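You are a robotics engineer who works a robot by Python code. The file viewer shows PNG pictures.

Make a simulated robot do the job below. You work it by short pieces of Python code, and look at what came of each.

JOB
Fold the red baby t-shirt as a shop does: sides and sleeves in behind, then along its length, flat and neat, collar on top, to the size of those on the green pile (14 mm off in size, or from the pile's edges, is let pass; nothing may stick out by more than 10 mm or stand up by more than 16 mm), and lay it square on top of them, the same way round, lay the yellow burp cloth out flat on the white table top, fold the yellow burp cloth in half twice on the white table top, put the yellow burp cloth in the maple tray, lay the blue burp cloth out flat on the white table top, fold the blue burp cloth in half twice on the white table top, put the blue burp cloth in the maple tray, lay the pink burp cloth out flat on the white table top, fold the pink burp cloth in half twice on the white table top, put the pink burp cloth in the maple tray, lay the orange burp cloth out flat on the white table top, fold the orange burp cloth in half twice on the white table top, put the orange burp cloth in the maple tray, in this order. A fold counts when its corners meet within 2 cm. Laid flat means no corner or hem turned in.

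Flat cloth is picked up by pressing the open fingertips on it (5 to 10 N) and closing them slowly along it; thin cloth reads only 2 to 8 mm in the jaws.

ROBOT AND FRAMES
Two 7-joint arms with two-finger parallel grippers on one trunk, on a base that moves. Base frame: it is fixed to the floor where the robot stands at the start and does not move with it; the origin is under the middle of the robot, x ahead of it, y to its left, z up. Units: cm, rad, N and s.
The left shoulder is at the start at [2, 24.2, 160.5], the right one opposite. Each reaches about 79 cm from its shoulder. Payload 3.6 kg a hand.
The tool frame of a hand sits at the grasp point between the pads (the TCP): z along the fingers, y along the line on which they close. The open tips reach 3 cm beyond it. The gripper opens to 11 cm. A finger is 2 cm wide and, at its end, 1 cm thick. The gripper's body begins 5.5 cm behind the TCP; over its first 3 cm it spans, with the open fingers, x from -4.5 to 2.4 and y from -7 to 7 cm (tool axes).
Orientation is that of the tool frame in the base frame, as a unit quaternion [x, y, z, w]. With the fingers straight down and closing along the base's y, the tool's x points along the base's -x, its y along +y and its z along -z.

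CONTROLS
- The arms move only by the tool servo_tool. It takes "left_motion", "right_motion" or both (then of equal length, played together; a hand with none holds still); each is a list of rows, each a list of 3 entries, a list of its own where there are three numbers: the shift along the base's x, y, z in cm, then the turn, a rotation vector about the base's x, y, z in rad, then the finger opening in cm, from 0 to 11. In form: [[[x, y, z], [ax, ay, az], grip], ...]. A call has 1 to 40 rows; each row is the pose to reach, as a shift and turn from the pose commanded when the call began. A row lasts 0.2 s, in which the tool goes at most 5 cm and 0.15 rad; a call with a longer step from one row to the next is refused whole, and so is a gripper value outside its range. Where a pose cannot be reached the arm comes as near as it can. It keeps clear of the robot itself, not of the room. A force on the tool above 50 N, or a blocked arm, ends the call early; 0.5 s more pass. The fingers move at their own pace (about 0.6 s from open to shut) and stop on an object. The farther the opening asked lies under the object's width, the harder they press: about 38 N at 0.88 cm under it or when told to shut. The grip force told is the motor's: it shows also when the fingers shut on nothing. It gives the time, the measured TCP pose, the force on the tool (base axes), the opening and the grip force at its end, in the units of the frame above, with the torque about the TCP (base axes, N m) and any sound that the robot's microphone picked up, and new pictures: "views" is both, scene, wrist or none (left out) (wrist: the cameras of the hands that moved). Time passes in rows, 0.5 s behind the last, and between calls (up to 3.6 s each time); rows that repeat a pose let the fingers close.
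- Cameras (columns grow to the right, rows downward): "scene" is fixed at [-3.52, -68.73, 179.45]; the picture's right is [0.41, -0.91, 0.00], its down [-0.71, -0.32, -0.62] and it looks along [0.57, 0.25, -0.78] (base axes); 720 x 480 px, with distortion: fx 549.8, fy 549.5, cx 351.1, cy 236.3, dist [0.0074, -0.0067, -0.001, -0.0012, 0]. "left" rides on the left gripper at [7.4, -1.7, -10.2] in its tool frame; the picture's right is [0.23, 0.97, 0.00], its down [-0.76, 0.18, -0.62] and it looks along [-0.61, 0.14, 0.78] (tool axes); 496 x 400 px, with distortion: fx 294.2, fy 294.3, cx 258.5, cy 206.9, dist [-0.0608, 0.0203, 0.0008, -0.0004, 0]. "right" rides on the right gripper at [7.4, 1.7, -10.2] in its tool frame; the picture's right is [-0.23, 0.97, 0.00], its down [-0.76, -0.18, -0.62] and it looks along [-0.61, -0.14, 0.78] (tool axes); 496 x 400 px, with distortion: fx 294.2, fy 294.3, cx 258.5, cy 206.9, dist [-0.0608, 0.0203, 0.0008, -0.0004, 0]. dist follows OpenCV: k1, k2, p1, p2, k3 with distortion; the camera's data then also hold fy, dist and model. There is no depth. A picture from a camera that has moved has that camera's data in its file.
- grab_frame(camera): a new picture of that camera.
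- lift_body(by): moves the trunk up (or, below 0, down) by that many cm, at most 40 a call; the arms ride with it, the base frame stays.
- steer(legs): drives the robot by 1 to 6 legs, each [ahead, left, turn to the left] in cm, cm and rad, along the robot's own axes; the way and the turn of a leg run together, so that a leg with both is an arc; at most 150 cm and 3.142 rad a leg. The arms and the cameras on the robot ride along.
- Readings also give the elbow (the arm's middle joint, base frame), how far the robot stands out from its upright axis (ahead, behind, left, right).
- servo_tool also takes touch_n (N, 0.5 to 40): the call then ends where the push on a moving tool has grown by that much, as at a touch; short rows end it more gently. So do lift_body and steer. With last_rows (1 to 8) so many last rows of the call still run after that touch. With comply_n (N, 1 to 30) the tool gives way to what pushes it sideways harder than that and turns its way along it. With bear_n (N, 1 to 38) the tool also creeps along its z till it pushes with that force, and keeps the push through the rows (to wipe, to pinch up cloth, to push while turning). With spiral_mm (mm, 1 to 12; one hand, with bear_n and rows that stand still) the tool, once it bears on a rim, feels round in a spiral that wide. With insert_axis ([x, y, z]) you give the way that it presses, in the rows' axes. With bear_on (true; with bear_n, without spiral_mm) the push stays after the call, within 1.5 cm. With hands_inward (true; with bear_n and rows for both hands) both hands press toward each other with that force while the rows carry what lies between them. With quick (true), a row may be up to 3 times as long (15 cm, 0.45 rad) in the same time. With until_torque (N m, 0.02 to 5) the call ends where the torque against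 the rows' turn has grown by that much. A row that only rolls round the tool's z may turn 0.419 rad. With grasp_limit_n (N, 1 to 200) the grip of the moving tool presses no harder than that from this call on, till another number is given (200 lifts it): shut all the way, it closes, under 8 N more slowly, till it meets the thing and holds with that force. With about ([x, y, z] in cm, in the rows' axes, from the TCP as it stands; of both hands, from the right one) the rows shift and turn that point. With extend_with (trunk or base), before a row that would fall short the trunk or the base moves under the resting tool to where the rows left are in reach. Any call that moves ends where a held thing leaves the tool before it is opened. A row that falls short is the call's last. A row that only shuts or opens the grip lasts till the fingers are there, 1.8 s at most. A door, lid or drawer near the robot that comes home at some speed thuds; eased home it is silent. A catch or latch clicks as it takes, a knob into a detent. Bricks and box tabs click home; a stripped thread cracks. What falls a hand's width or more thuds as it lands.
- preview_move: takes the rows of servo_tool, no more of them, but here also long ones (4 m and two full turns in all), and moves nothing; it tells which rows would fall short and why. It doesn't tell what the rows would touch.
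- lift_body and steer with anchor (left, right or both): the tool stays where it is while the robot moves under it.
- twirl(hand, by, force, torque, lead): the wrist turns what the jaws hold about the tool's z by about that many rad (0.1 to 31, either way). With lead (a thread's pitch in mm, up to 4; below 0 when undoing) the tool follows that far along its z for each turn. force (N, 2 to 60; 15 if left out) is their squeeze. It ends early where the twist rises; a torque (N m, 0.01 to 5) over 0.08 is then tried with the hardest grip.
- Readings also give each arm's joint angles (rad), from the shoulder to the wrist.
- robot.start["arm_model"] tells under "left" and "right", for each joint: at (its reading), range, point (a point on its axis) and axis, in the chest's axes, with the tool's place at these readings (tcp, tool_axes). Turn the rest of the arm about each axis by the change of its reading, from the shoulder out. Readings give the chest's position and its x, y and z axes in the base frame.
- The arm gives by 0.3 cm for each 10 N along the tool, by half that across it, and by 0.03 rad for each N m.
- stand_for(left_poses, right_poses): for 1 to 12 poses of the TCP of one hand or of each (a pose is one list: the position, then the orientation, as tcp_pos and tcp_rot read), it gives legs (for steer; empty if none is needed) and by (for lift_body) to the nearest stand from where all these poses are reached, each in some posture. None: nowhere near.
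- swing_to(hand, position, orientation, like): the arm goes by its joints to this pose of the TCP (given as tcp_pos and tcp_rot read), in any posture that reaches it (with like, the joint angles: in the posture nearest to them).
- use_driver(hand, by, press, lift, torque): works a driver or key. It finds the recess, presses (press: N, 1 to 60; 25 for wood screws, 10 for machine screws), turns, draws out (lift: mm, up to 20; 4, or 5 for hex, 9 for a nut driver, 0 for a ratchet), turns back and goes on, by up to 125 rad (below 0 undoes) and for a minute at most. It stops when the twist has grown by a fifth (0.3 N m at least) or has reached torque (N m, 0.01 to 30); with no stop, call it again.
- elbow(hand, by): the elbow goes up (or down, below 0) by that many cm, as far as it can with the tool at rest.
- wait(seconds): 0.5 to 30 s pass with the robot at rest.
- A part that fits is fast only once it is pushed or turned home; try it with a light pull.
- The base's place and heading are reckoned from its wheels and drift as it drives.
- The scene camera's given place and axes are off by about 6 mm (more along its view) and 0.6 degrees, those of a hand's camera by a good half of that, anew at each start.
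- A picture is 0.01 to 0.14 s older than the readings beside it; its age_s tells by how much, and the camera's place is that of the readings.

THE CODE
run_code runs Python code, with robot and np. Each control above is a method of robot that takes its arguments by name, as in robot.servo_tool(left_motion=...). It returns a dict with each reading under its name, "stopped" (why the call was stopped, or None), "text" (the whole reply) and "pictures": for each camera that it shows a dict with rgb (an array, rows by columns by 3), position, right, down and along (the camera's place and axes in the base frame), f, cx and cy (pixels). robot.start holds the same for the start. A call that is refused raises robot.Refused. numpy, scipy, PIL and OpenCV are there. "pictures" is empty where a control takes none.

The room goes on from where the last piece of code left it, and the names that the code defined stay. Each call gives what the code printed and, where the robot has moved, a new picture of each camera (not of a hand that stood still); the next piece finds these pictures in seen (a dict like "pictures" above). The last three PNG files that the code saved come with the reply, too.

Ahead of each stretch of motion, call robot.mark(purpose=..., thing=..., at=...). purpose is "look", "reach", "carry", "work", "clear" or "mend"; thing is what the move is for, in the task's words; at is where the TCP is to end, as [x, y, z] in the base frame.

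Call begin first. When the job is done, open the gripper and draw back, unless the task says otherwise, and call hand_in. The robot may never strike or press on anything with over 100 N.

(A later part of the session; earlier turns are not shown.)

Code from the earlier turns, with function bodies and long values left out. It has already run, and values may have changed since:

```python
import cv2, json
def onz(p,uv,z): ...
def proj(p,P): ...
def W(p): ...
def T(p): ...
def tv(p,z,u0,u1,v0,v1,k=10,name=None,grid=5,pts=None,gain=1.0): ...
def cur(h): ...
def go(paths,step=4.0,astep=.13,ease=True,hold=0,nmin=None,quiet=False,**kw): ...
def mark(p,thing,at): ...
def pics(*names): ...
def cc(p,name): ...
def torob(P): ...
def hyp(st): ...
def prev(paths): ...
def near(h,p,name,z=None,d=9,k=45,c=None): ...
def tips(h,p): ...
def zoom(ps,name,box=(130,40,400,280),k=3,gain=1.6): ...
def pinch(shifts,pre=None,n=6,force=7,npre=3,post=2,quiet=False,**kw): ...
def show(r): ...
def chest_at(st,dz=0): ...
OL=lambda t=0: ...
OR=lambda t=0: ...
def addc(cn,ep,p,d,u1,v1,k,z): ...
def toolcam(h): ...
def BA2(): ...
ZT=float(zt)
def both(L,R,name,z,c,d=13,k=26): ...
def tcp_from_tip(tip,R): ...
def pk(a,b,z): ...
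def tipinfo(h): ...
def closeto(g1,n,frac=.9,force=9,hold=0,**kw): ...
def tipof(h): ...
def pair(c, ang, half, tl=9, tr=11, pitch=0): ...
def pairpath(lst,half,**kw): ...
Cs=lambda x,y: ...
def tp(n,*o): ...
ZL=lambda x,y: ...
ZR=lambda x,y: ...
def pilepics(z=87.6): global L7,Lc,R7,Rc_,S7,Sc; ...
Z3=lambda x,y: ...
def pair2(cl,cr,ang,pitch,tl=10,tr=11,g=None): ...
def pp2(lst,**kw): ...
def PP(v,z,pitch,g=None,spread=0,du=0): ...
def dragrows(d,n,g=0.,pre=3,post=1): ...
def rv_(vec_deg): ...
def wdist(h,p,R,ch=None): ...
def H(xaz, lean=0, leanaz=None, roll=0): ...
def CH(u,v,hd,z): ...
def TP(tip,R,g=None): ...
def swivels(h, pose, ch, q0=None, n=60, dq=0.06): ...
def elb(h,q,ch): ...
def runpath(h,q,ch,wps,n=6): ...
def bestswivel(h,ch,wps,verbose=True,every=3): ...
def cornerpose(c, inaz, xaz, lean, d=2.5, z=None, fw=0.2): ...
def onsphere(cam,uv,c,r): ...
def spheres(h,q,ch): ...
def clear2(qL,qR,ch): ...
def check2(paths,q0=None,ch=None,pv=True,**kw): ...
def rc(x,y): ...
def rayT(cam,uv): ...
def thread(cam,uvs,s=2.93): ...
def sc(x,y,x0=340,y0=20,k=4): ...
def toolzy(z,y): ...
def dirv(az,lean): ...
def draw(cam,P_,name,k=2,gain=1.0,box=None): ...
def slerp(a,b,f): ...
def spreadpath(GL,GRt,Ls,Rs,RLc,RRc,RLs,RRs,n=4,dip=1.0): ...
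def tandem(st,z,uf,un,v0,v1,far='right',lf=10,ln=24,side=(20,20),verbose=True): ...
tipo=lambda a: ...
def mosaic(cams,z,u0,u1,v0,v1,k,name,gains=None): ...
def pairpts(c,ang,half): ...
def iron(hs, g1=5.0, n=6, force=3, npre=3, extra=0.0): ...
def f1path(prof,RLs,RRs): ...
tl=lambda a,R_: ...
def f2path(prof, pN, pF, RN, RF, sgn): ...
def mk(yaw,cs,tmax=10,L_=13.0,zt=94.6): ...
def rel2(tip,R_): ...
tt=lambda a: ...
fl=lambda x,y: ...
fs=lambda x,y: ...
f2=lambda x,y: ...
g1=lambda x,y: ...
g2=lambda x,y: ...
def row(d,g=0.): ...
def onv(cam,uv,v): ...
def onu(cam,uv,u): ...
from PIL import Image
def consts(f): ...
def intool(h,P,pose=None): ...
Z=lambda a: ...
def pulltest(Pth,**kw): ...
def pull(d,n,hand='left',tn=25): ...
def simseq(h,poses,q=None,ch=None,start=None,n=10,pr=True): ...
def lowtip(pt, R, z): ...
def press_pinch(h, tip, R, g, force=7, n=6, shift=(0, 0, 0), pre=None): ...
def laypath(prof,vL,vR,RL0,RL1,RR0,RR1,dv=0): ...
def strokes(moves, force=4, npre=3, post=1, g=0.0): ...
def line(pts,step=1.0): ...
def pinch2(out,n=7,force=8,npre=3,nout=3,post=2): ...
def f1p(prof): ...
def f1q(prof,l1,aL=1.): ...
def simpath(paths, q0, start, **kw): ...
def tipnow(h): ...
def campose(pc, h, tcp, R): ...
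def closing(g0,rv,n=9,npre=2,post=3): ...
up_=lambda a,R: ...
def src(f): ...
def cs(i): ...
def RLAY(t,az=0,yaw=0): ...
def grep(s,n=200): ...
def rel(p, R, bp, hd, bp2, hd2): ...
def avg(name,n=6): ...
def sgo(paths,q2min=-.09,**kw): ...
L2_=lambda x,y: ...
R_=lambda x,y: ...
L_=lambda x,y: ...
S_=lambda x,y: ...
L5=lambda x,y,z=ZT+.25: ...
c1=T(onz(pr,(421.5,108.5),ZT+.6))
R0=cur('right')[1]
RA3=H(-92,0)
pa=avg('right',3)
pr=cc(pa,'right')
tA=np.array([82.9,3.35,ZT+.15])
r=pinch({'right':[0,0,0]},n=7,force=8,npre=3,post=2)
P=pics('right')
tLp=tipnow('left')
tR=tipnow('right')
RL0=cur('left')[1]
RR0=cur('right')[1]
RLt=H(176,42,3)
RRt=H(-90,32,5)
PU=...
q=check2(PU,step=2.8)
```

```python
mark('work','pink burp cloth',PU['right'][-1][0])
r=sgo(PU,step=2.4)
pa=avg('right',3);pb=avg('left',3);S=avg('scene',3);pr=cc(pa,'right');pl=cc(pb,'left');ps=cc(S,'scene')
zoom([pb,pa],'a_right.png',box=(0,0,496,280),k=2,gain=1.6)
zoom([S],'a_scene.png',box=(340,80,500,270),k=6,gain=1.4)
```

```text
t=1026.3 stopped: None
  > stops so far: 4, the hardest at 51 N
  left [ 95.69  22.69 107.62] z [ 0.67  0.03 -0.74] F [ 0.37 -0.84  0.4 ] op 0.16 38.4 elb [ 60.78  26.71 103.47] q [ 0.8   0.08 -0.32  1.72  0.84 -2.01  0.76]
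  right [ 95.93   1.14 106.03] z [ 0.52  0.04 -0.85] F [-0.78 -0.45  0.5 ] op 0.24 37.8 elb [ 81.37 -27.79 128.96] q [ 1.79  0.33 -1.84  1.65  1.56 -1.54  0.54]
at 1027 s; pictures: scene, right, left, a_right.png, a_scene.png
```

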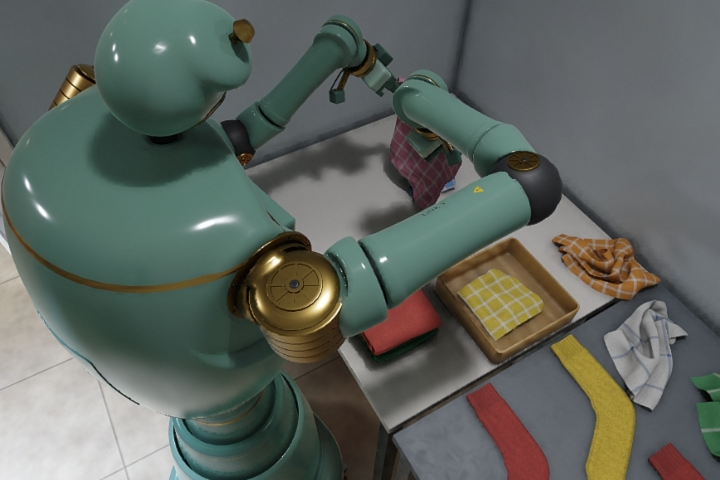

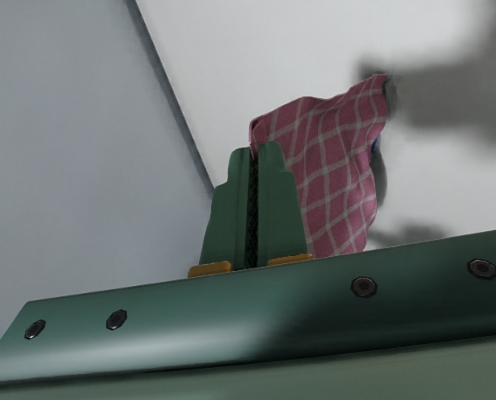

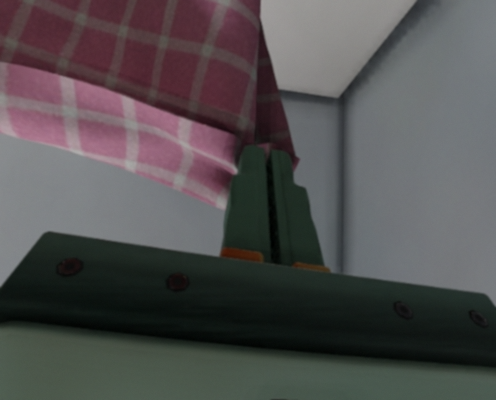

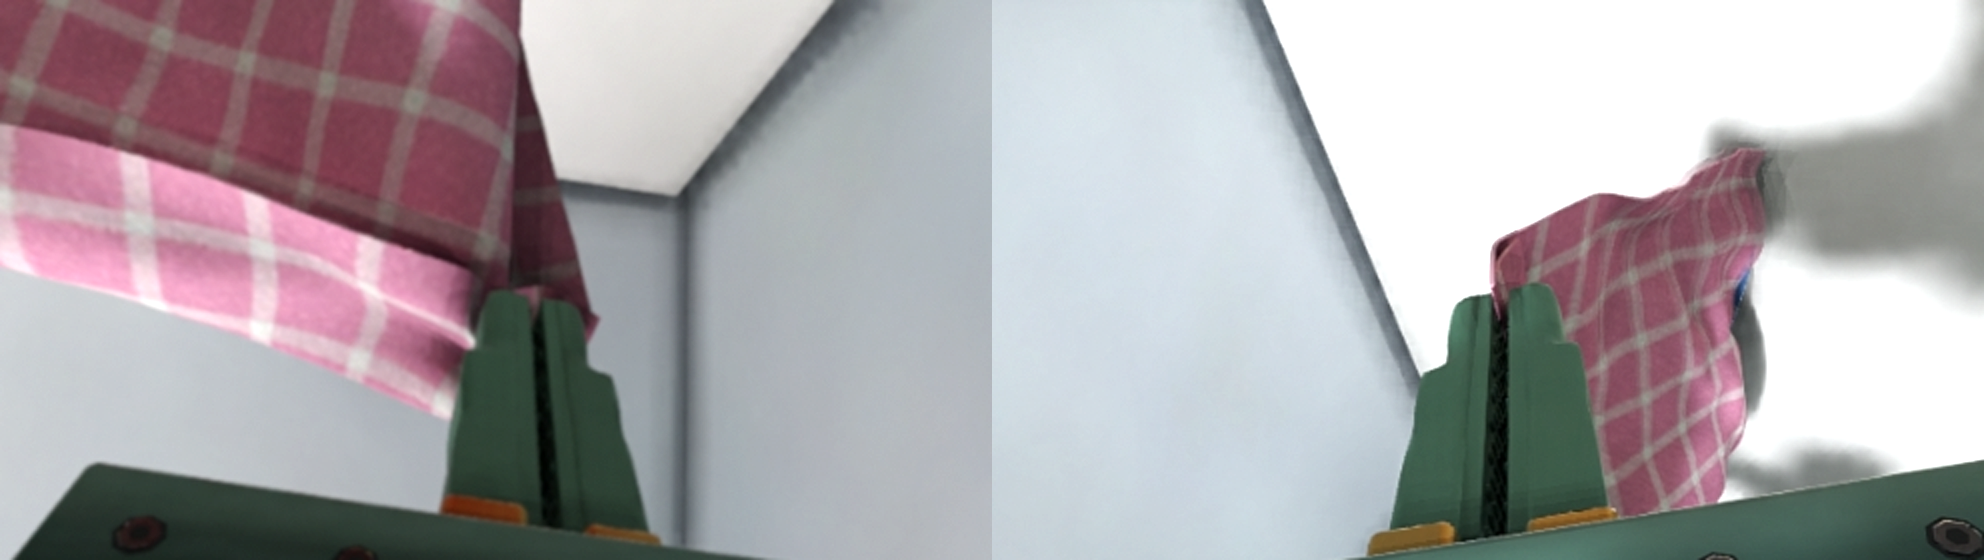

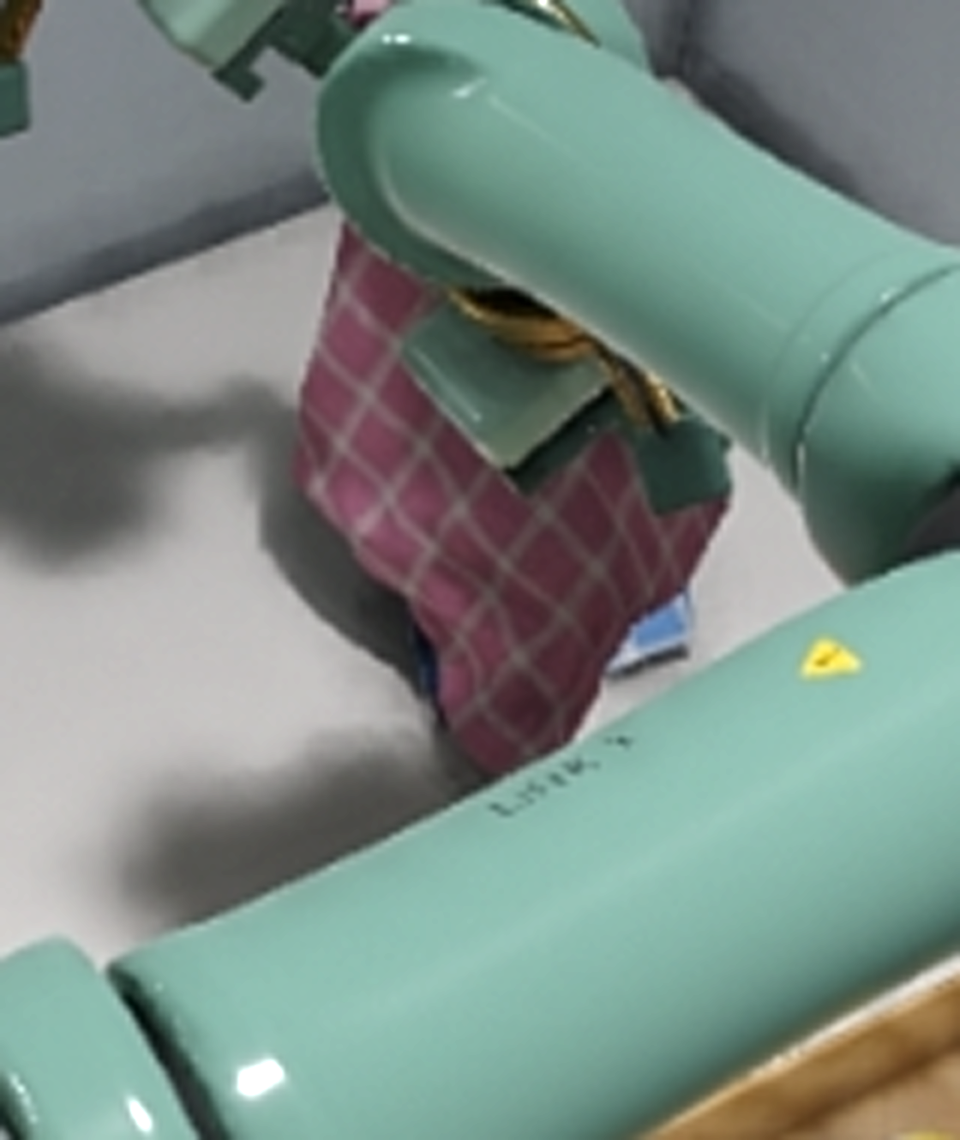

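```python
zoom([pa],'a_right.png',box=(290,55,420,260),k=6,gain=1.9)
def onu(p,uv,u):
    o=T(np.array(p['position']));a=T(onz(p,uv,60.))-o;return o+a*(u-o[0])/a[0]
for uv in [(295,475),(360,560),(410,600),(440,680),(445,735),(490,775),(570,740)]:
    print(uv,[onu(ps,(340+uv[0]/6,80+uv[1]/6),u_).round(1) for u_ in (95,97,99)])
for uv in [(386,76),(384,122),(371,152),(376,205),(366,245)]:
    print(uv,[T(onz(pr,uv,z_)).round(1) for z_ in (80.5,83,86)])
# curtain seen from the scene camera on the plane u=97
def planeu(p,u,v0,v1,z0,z1,k=25,gain=1.5):
    vs=v1-(np.arange(int((v1-v0)*k))+.5)/k;zs=z1-(np.arange(int((z1-z0)*k))+.5)/k
    Z,V=np.meshgrid(zs,vs,indexing='ij');P_=W(np.stack([np.full_like(Z,u),V,Z],-1).reshape(-1,3));uv=np.array(proj(p,P_)).reshape(*Z.shape,2).astype(np.float32)
    im=np.clip(cv2.remap(p['rgb'],uv[...,0],uv[...,1],cv2.INTER_CUBIC)*float(gain),0,255).astype(np.uint8)
    for z in np.arange(np.ceil(z0/2)*2,z1,2): cv2.putText(im,'%g'%z,(2,int((z1-z)*k)+4),0,.5,(0,255,255),1)
    for v in np.arange(np.ceil(v0/2)*2,v1,2): cv2.putText(im,'%g'%v,(int((v1-v)*k)-5,14),0,.5,(0,255,255),1)
    return im
Image.fromarray(planeu(ps,97,-6,30,76,108)).save('m.png')
```

```text
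(295, 475) [array([95. , 20.1, 87.7]), array([97. , 22.8, 84.5]), array([99. , 25.6, 81.3])]
(360, 560) [array([95. , 15.3, 87.1]), array([97. , 17.9, 83.9]), array([99. , 20.5, 80.6])]
(410, 600) [array([95. , 11.9, 87.9]), array([97. , 14.4, 84.7]), array([99. , 16.9, 81.5])]
(440, 680) [array([95. ,  9.5, 85.6]), array([97. , 11.9, 82.3]), array([99. , 14.3, 79. ])]
(445, 735) [array([95. ,  8.8, 83.2]), array([97. , 11.1, 79.8]), array([99. , 13.5, 76.4])]
(490, 775) [array([95. ,  5.8, 83.8]), array([97. ,  8.1, 80.4]), array([99. , 10.3, 77. ])]
(570, 740) [array([95. ,  1.8, 89.6]), array([97. ,  3.9, 86.5]), array([99. ,  6. , 83.3])]
(386, 76) [array([96.5,  5.8, 80.5]), array([96. ,  4.9, 83. ]), array([95.3,  3.8, 86. ])]
(384, 122) [array([96.6, 11.1, 80.5]), array([96.1,  9.8, 83. ]), array([95.4,  8.2, 86. ])]
(371, 152) [array([98.1, 15.3, 80.5]), array([97.5, 13.7, 83. ]), array([96.7, 11.7, 86. ])]
(376, 205) [array([97.4, 24.3, 80.5]), array([96.8, 21.9, 83. ]), array([96.1, 19.1, 86. ])]
(366, 245) [array([99. , 33.7, 80.5]), array([98.2, 30.7, 83. ]), array([97.3, 27. , 86. ])]
at 1027 s; pictures: a_right.png, m.png
```

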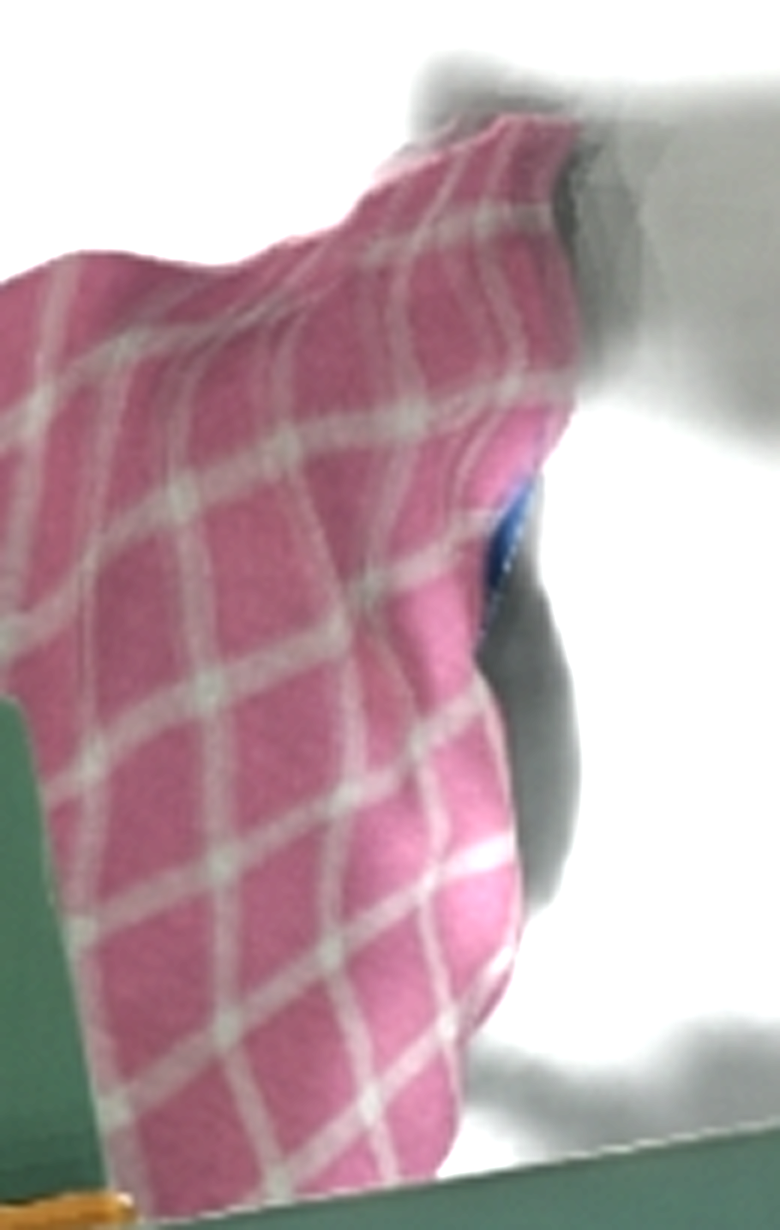

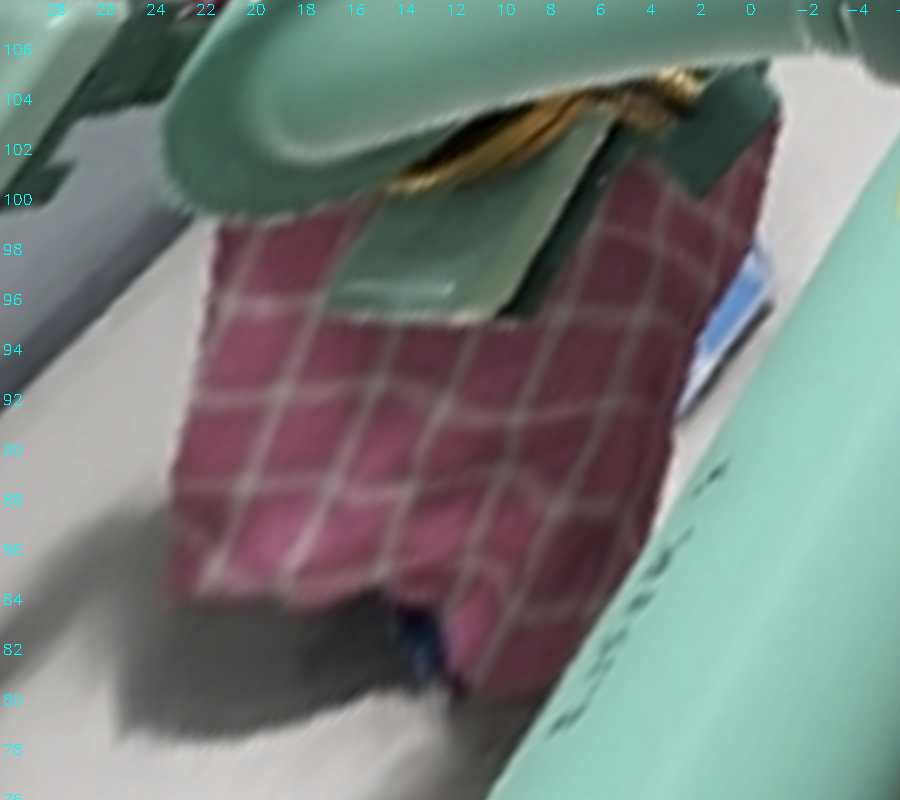

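```python
RL0=cur('left')[1];RR0=cur('right')[1];RLe=H(172,12,-8);RRe=H(-97,14,-5)
a0=np.array([97.5,23,105.3]);a1=np.array([73.8,25.3,81.3]);b0=np.array([97.5,1.4,103.5]);b1=np.array([73.1,3.8,81.2])
Pth={'left':[],'right':[]}
for f,fv,bump in [(.1,.5,.3),(.3,.85,.8),(.55,1,1.0),(.8,1,.9),(.94,1,.6),(1,1,0)]:
    pa_=a0+f*(a1-a0);pa_[1]=a0[1]+fv*(a1[1]-a0[1]);pa_[2]+=bump;pb_=b0+f*(b1-b0);pb_[1]=b0[1]+fv*(b1[1]-b0[1]);pb_[2]+=bump
    Pth['left'].append(TP(pa_,slerp(RL0,RLe,f),0));Pth['right'].append(TP(pb_,slerp(RR0,RRe,f),0))
q=check2(Pth,step=2.3)
mark('work','pink burp cloth',Pth['right'][-1][0])
r=sgo(Pth,step=2.3)
pa=avg('right',3);pb=avg('left',3);S=avg('scene',3);pr=cc(pa,'right');pl=cc(pb,'left');ps=cc(S,'scene')
zoom([pb,pa],'a_right.png',box=(0,0,496,280),k=2,gain=1.6)
tv(ps,ZT+.3,66,116,-8,34,20,'m.png',grid=2,gain=1.4);
```

```text
17 rows: every row is in reach
  left q_end [ 0.12  0.26 -0.23  1.98  1.02 -2.14  0.71] elb [41.4 28.1 95.2] | arm max v 34.1, elbow min z 95.2, q2min 0.08 q4min 1.73 q6 -2.27..-2.02 err 0.0
  right q_end [ 1.39  0.04 -2.09  1.77  1.41 -1.53  1.19] elb [ 78.9 -19.  115.7] | arm max v 9.4, elbow min z 115.7, q2min 0.04 q4min 1.65 q6 -1.58..-1.53 err 0.0
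  clearance 9.2 (13, 15) row 7
t=1030.7 stopped: None
  > stops so far: 4, the hardest at 51 N
  left [72.82 25.51 84.27] z [ 0.2  -0.03 -0.98] F [0.36 0.02 0.1 ] op 0.16 38.0 elb [41.33 28.13 95.1 ] q [ 0.11  0.26 -0.22  1.99  1.03 -2.15  0.71]
  right [72.16  3.8  84.09] z [ 0.24 -0.02 -0.97] F [-0.06 -0.42  0.3 ] op 0.24 38.1 elb [ 79.02 -18.77 115.96] q [ 1.4   0.03 -2.1   1.78  1.41 -1.52  1.21]
at 1031 s; pictures: scene, right, left, a_right.png, m.png
```

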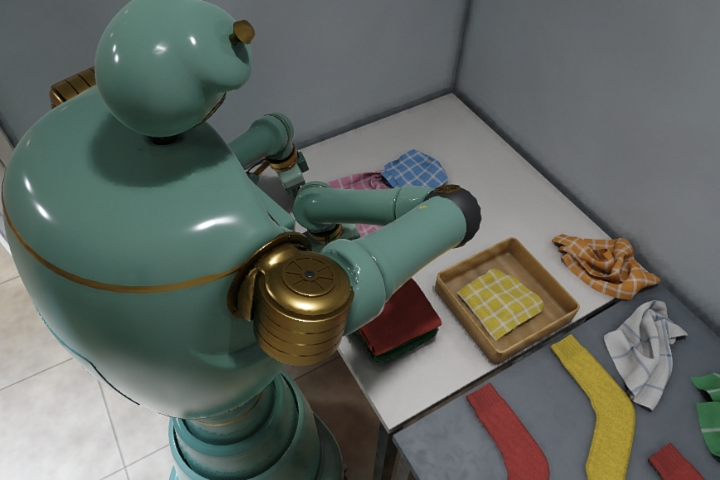

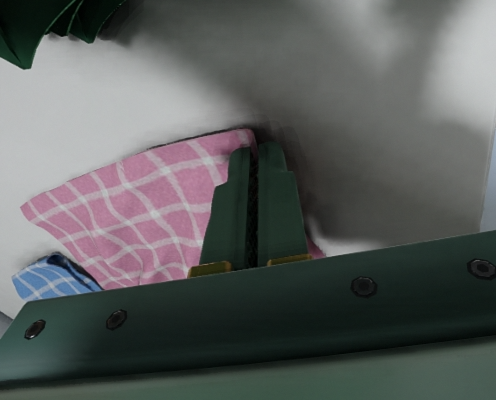

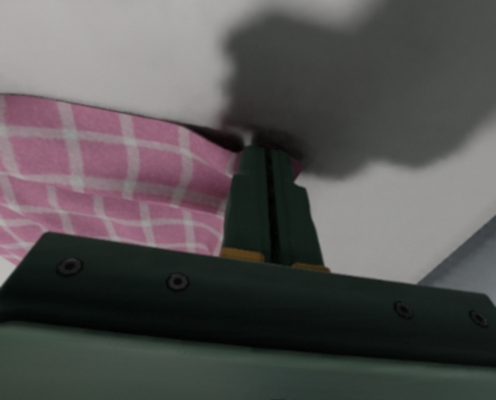

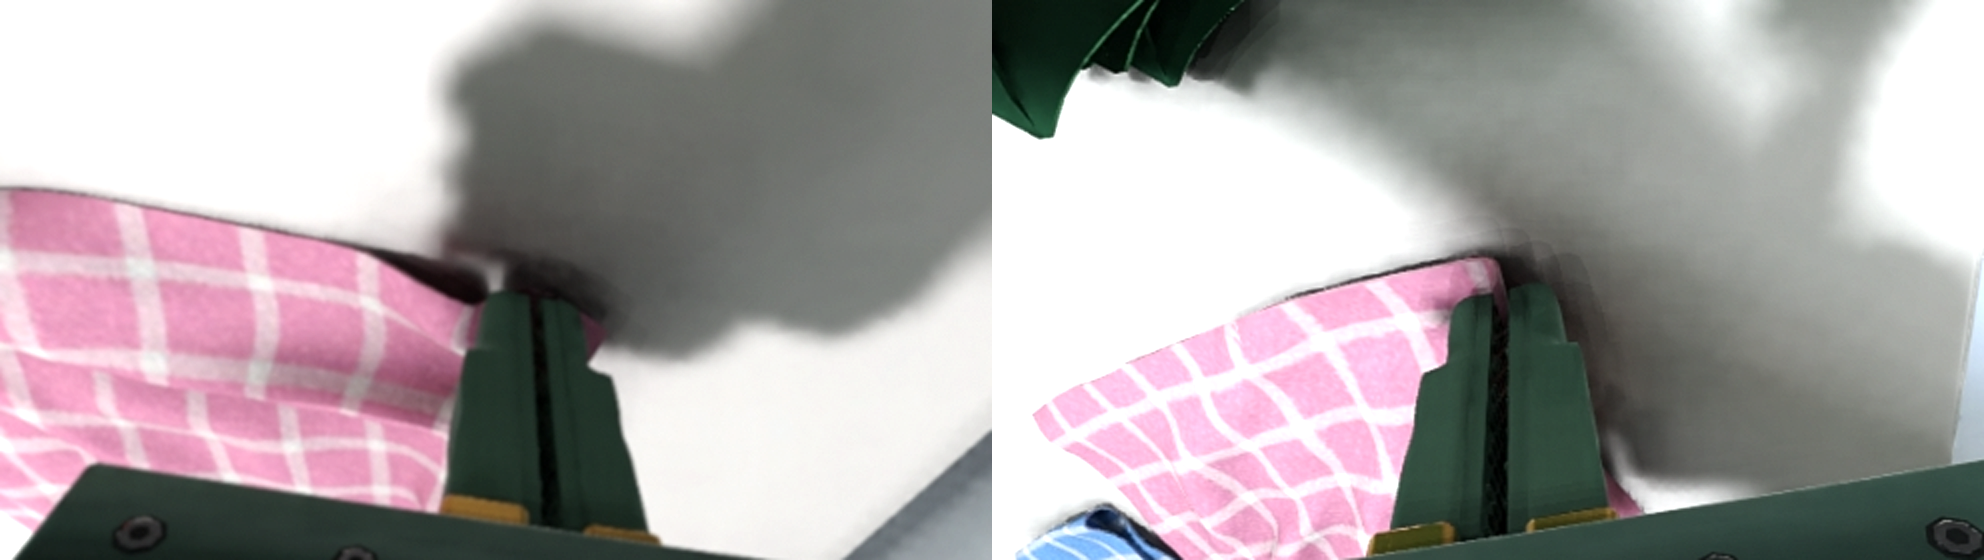

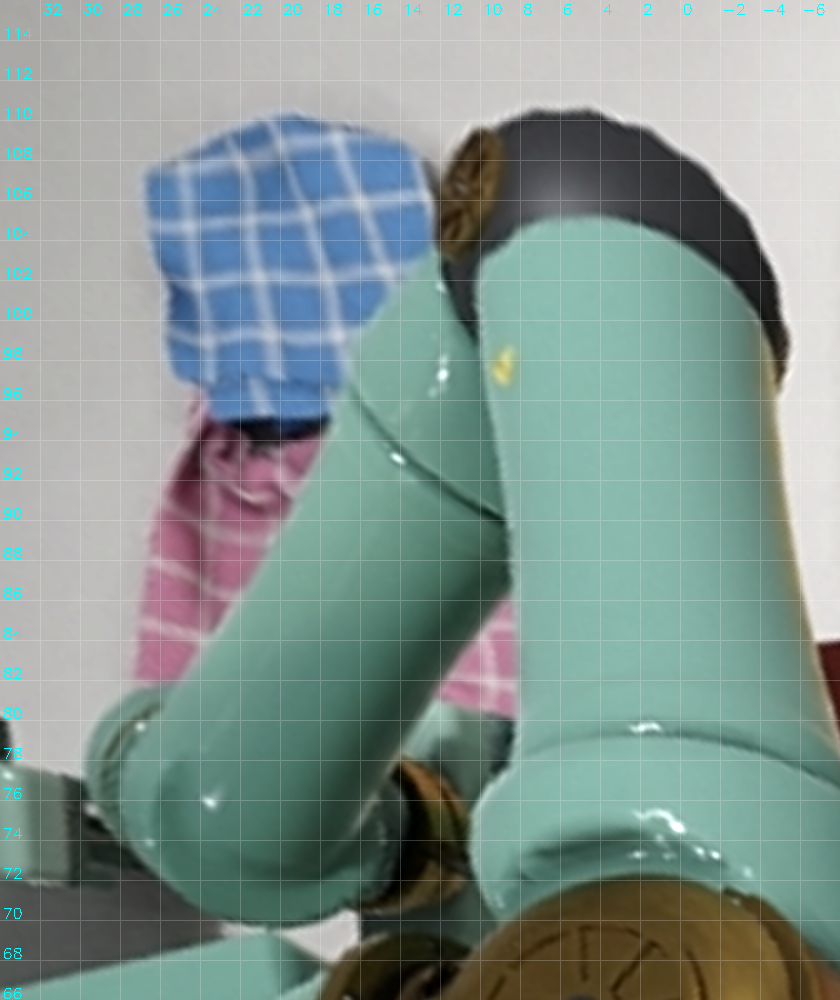

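```python
mosaic([pl,pr],ZT+.3,66,112,-4,32,20,'m.png',gains=[1.6,1.4])
zoom([S],'a_scene.png',box=(320,135,460,215),k=9,gain=1.4)
```

```text
at 1031 s; pictures: m.png, a_scene.png
```

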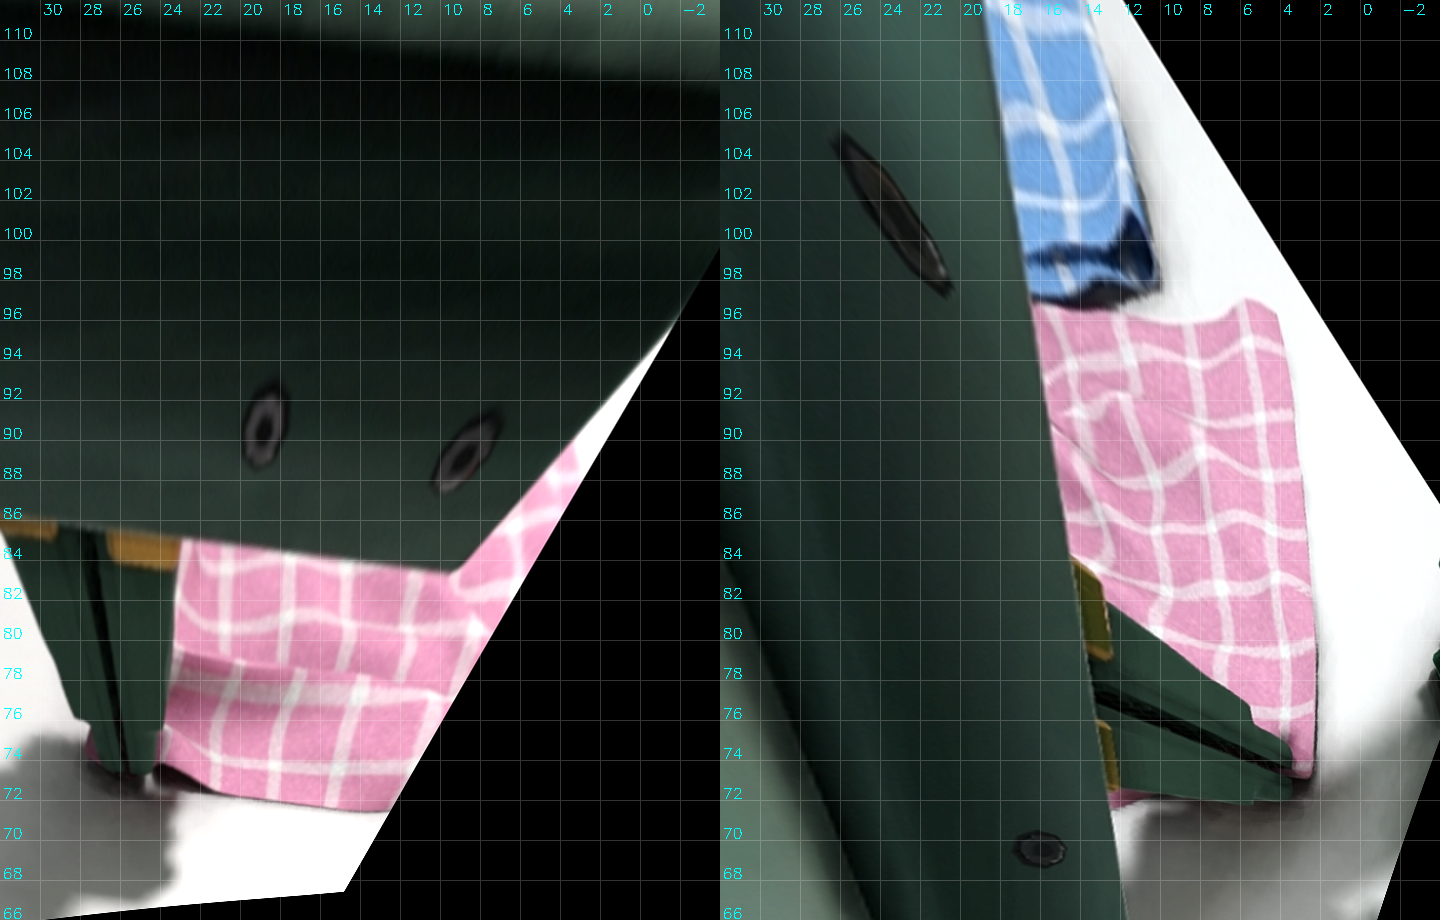

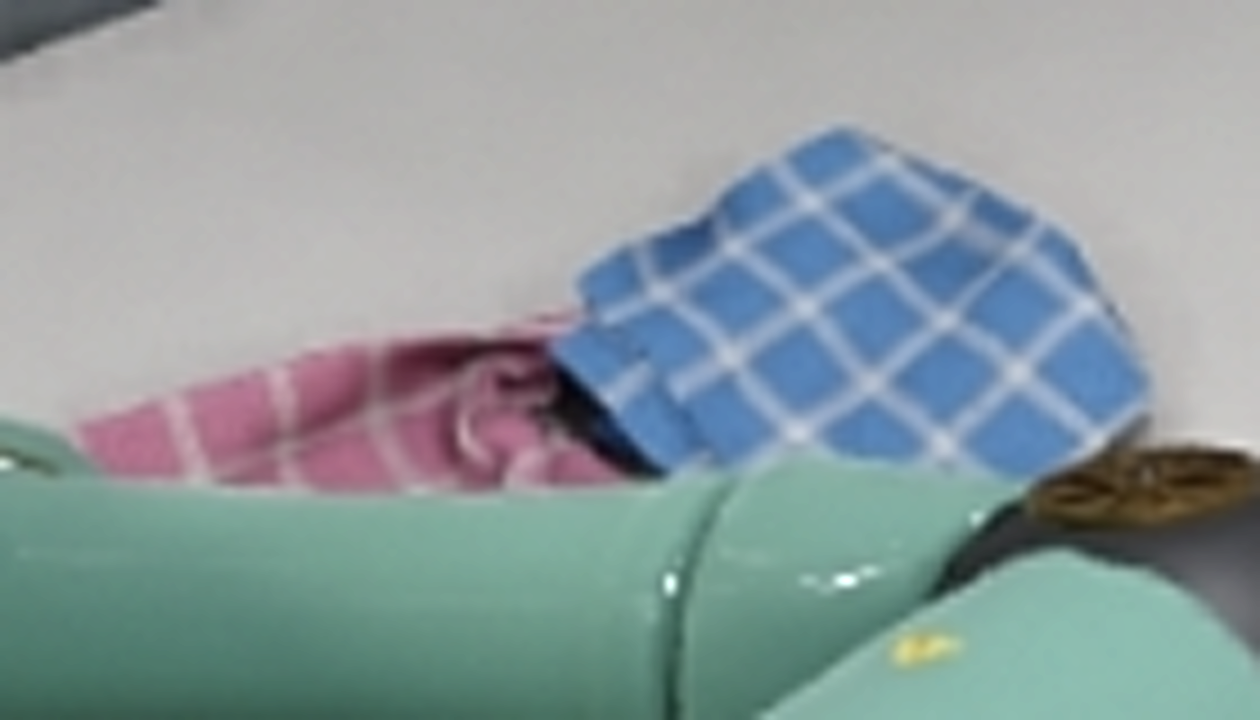

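```python
tLp=tipnow('left');tR=tipnow('right');RL0=cur('left')[1];RR0=cur('right')[1];RL1_=H(172,5,-8);RR1_=H(-97,3,-5)
mark('clear','pink burp cloth',cur('right')[0]+[0,0,4])
sgo({'left':[TP(tLp+[0,.2,-.5],RL1_,0),TP(tLp+[0,1.2,-.6],RL1_,2.2),TP(tLp+[0,1.5,-.2],RL1_,3.0),TP(tLp+[.3,1.5,3],RL0,3.2)],
     'right':[TP(tR+[-.2,0,-.5],RR1_,0),TP(tR+[-1.2,0,-.6],RR1_,2.2),TP(tR+[-1.5,0,-.2],RR1_,3.0),TP(tR+[-1.2,0,3],RR0,3.2)]},step=.9,astep=.08,quiet=True)
RLv=H(125,18,10);RRv=H(-100,10,30)
Pth={'left':[TP([80,28,88],slerp(RL0,RLv,.5),3.2),TP([89,28.5,90],RLv,3.2)],'right':[TP([77,4,90],slerp(RR0,RRv,.5),3.2),TP([85,5,99],RRv,3.2)]}
check2(Pth,pv=False)
mark('reach','pink burp cloth',Pth['left'][-1][0])
r=sgo(Pth,step=3.2)
pa=avg('right',4);pb=avg('left',6);S=avg('scene',3);pr=cc(pa,'right');pl=cc(pb,'left');ps=cc(S,'scene')
zoom([pb],'a_left.png',box=(0,0,496,280),k=3,gain=1.7)
zoom([pa],'a_right.png',box=(0,0,496,280),k=3,gain=1.3)
mosaic([pl,pr],ZT+.3,66,112,-2,34,20,'m.png',gains=[1.6,1.3])
```

```text
left q_end [ 0.65  0.3  -0.41  1.61  1.1  -2.11 -0.05] elb [ 55.4  32.  101.3] | arm max v 38.0, elbow min z 95.5, q2min 0.24 q4min 1.61 q6 -2.37..-2.11 err 0.0
  right q_end [ 1.72  0.26 -1.8   1.71  1.88 -1.53  0.76] elb [ 81.4 -25.2 126.7] | arm max v 9.7, elbow min z 118.4, q2min 0.04 q4min 1.71 q6 -1.56..-1.50 err 0.0
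  clearance 11.2 (13, 15) row 0
t=1036.2 stopped: None
  > stops so far: 4, the hardest at 51 N
  left [88.15 28.46 92.88] z [ 0.3   0.04 -0.95] F [0.49 0.86 0.  ] op 3.19 0.1 elb [ 55.34  32.21 101.32] q [ 0.65  0.31 -0.41  1.61  1.12 -2.11 -0.05]
  right [ 84.29   4.97 102.08] z [ 0.15  0.08 -0.98] F [0.2 0.4 0.3] op 3.16 0.2 elb [ 81.45 -25.01 126.84] q [ 1.72  0.25 -1.79  1.71  1.89 -1.54  0.76]
at 1036 s; pictures: scene, right, left, a_left.png, a_right.png, m.png
```

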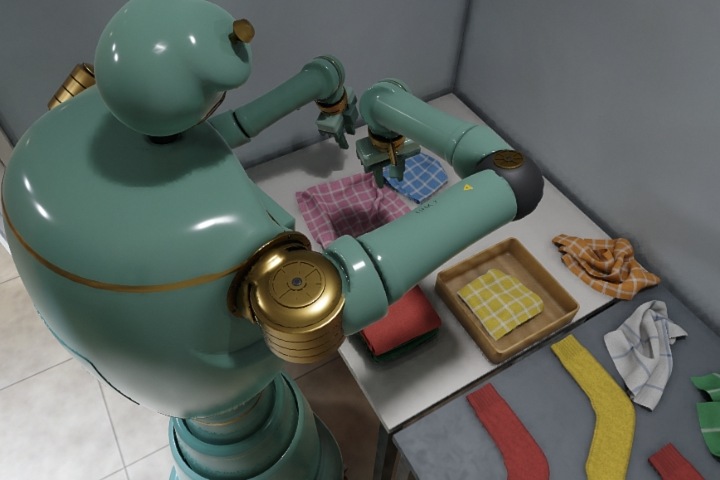

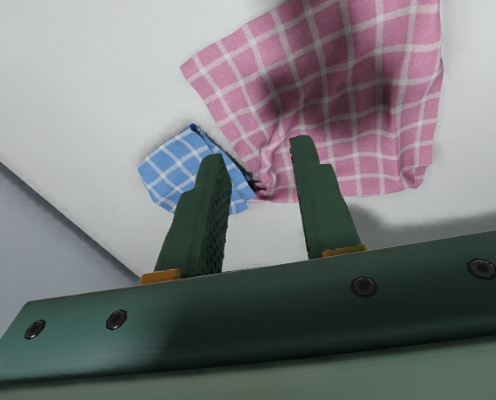

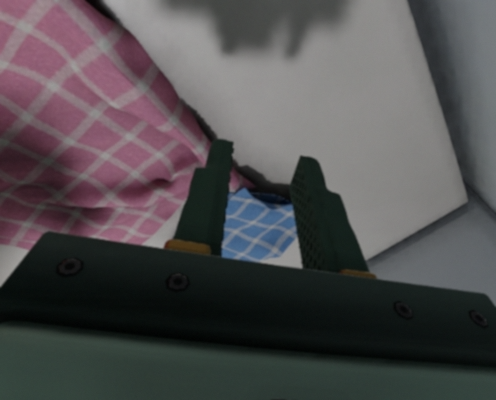

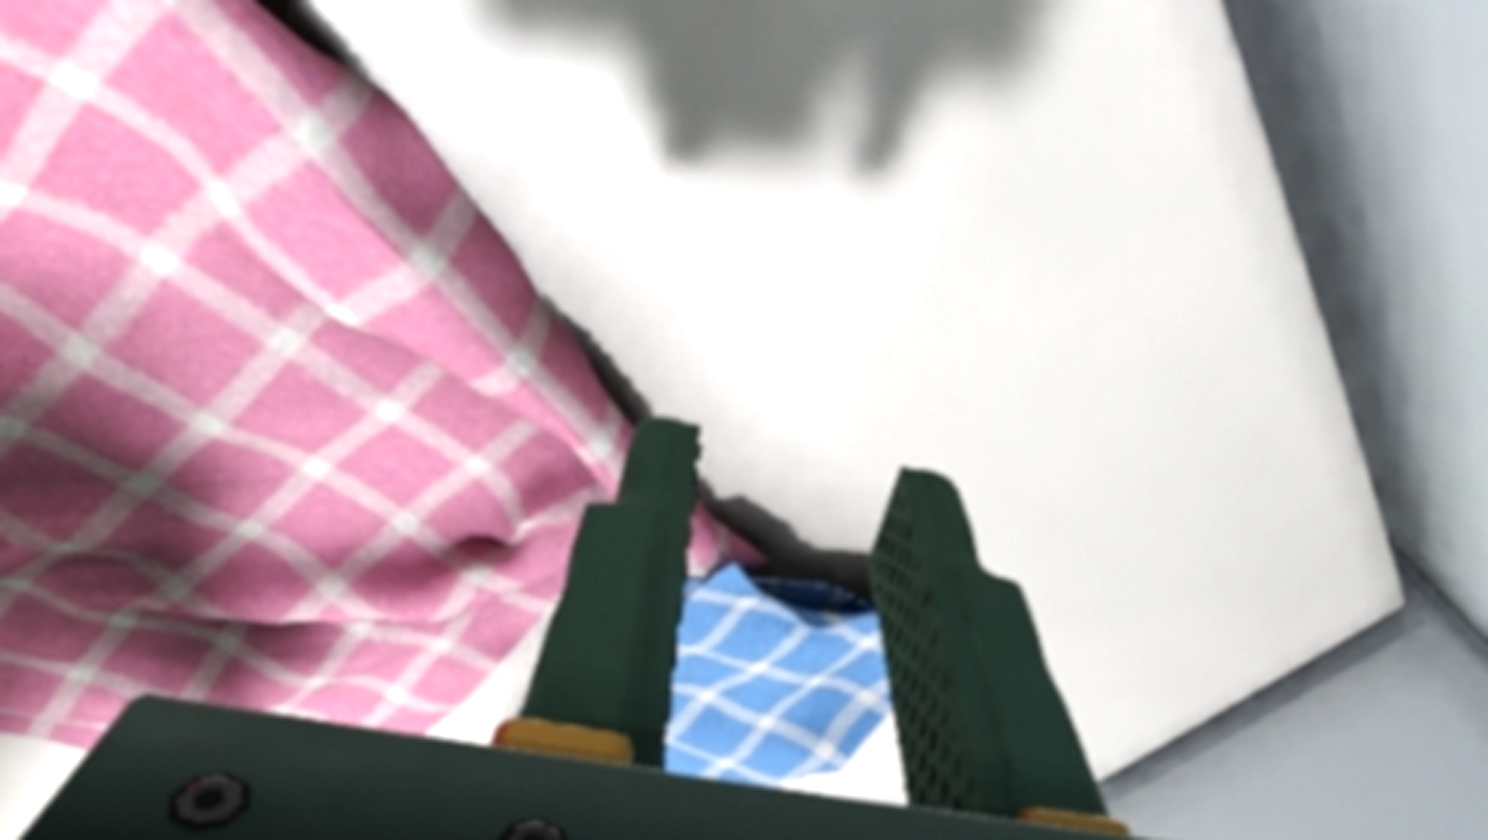

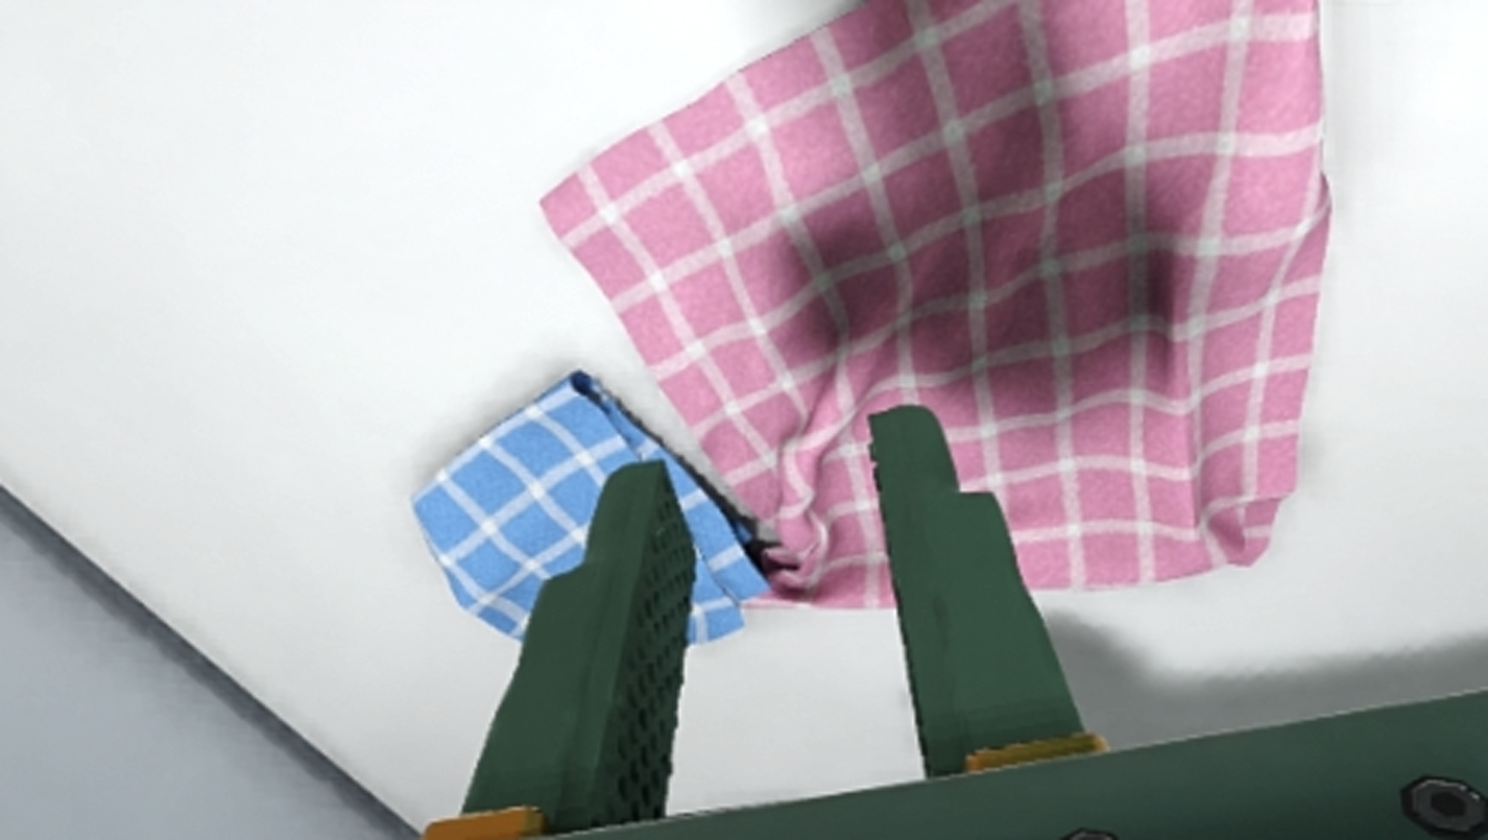

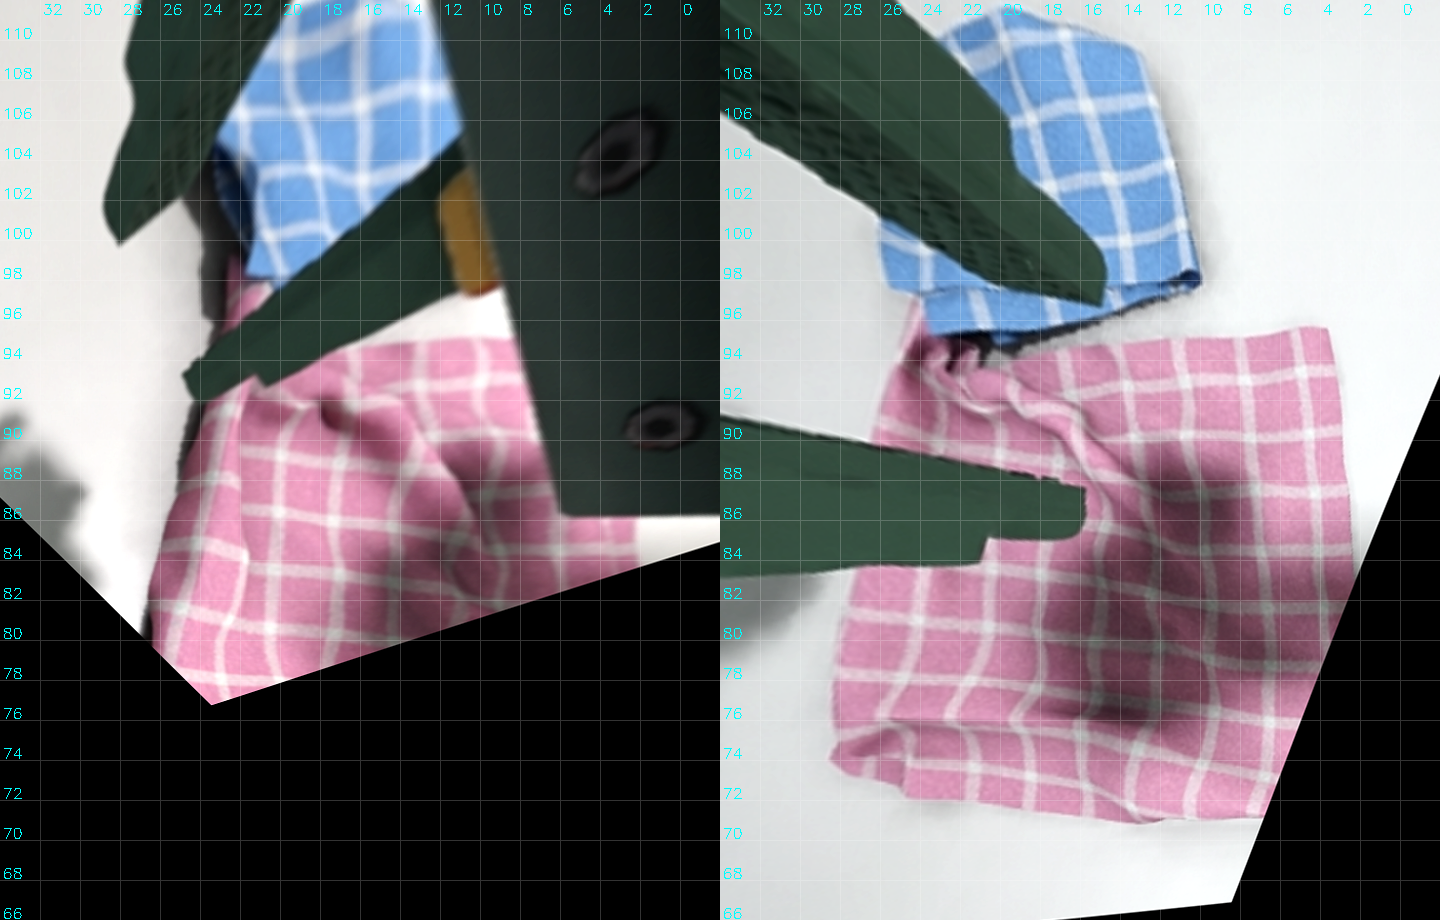

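```python
PR6,PL6,PS6=pr,pl,ps
RLw=H(165,10,-10)
Pth={'left':[TP([92,24.5,86.5],RLw,7.5)]}
check2(Pth,pv=False)
mark('reach','pink burp cloth',Pth['left'][-1][0])
r=sgo(Pth,step=2.5)
pb=avg('left',10);pl=cc(pb,'left');pa=avg('right',8);S=avg('scene',6);ps=cc(S,'scene');pr=cc(pa,'right')
zoom([pb],'a_left.png',box=(130,40,380,260),k=5,gain=1.9)
zoom([pa],'a_right.png',box=(215,135,305,225),k=10,gain=1.4)
```

```text
left q_end [ 0.75  0.08 -0.33  1.25  0.99 -2.08  0.52] elb [ 59.9  26.4 102.6] | arm max v 37.9, elbow min z 101.5, q2min 0.08 q4min 1.25 q6 -2.12..-2.08 err 0.0
  clearance 11.0 (9, 19) row 7
t=1038.7 stopped: None
  > stops so far: 4, the hardest at 51 N
  left [91.41 24.53 89.43] z [ 0.17 -0.03 -0.98] F [ 0.56 -0.08 -0.3 ] op 7.49 0.1 elb [ 59.8   26.52 102.25] q [ 0.74  0.08 -0.33  1.27  1.   -2.1   0.53]
  right [ 84.27   4.98 102.05] z [ 0.15  0.08 -0.98] F [0.15 0.98 0.4 ] op 3.16 0.0 elb [ 81.45 -25.01 126.84] q [ 1.72  0.25 -1.79  1.71  1.89 -1.54  0.76]
at 1039 s; pictures: scene, left, a_left.png, a_right.png
```

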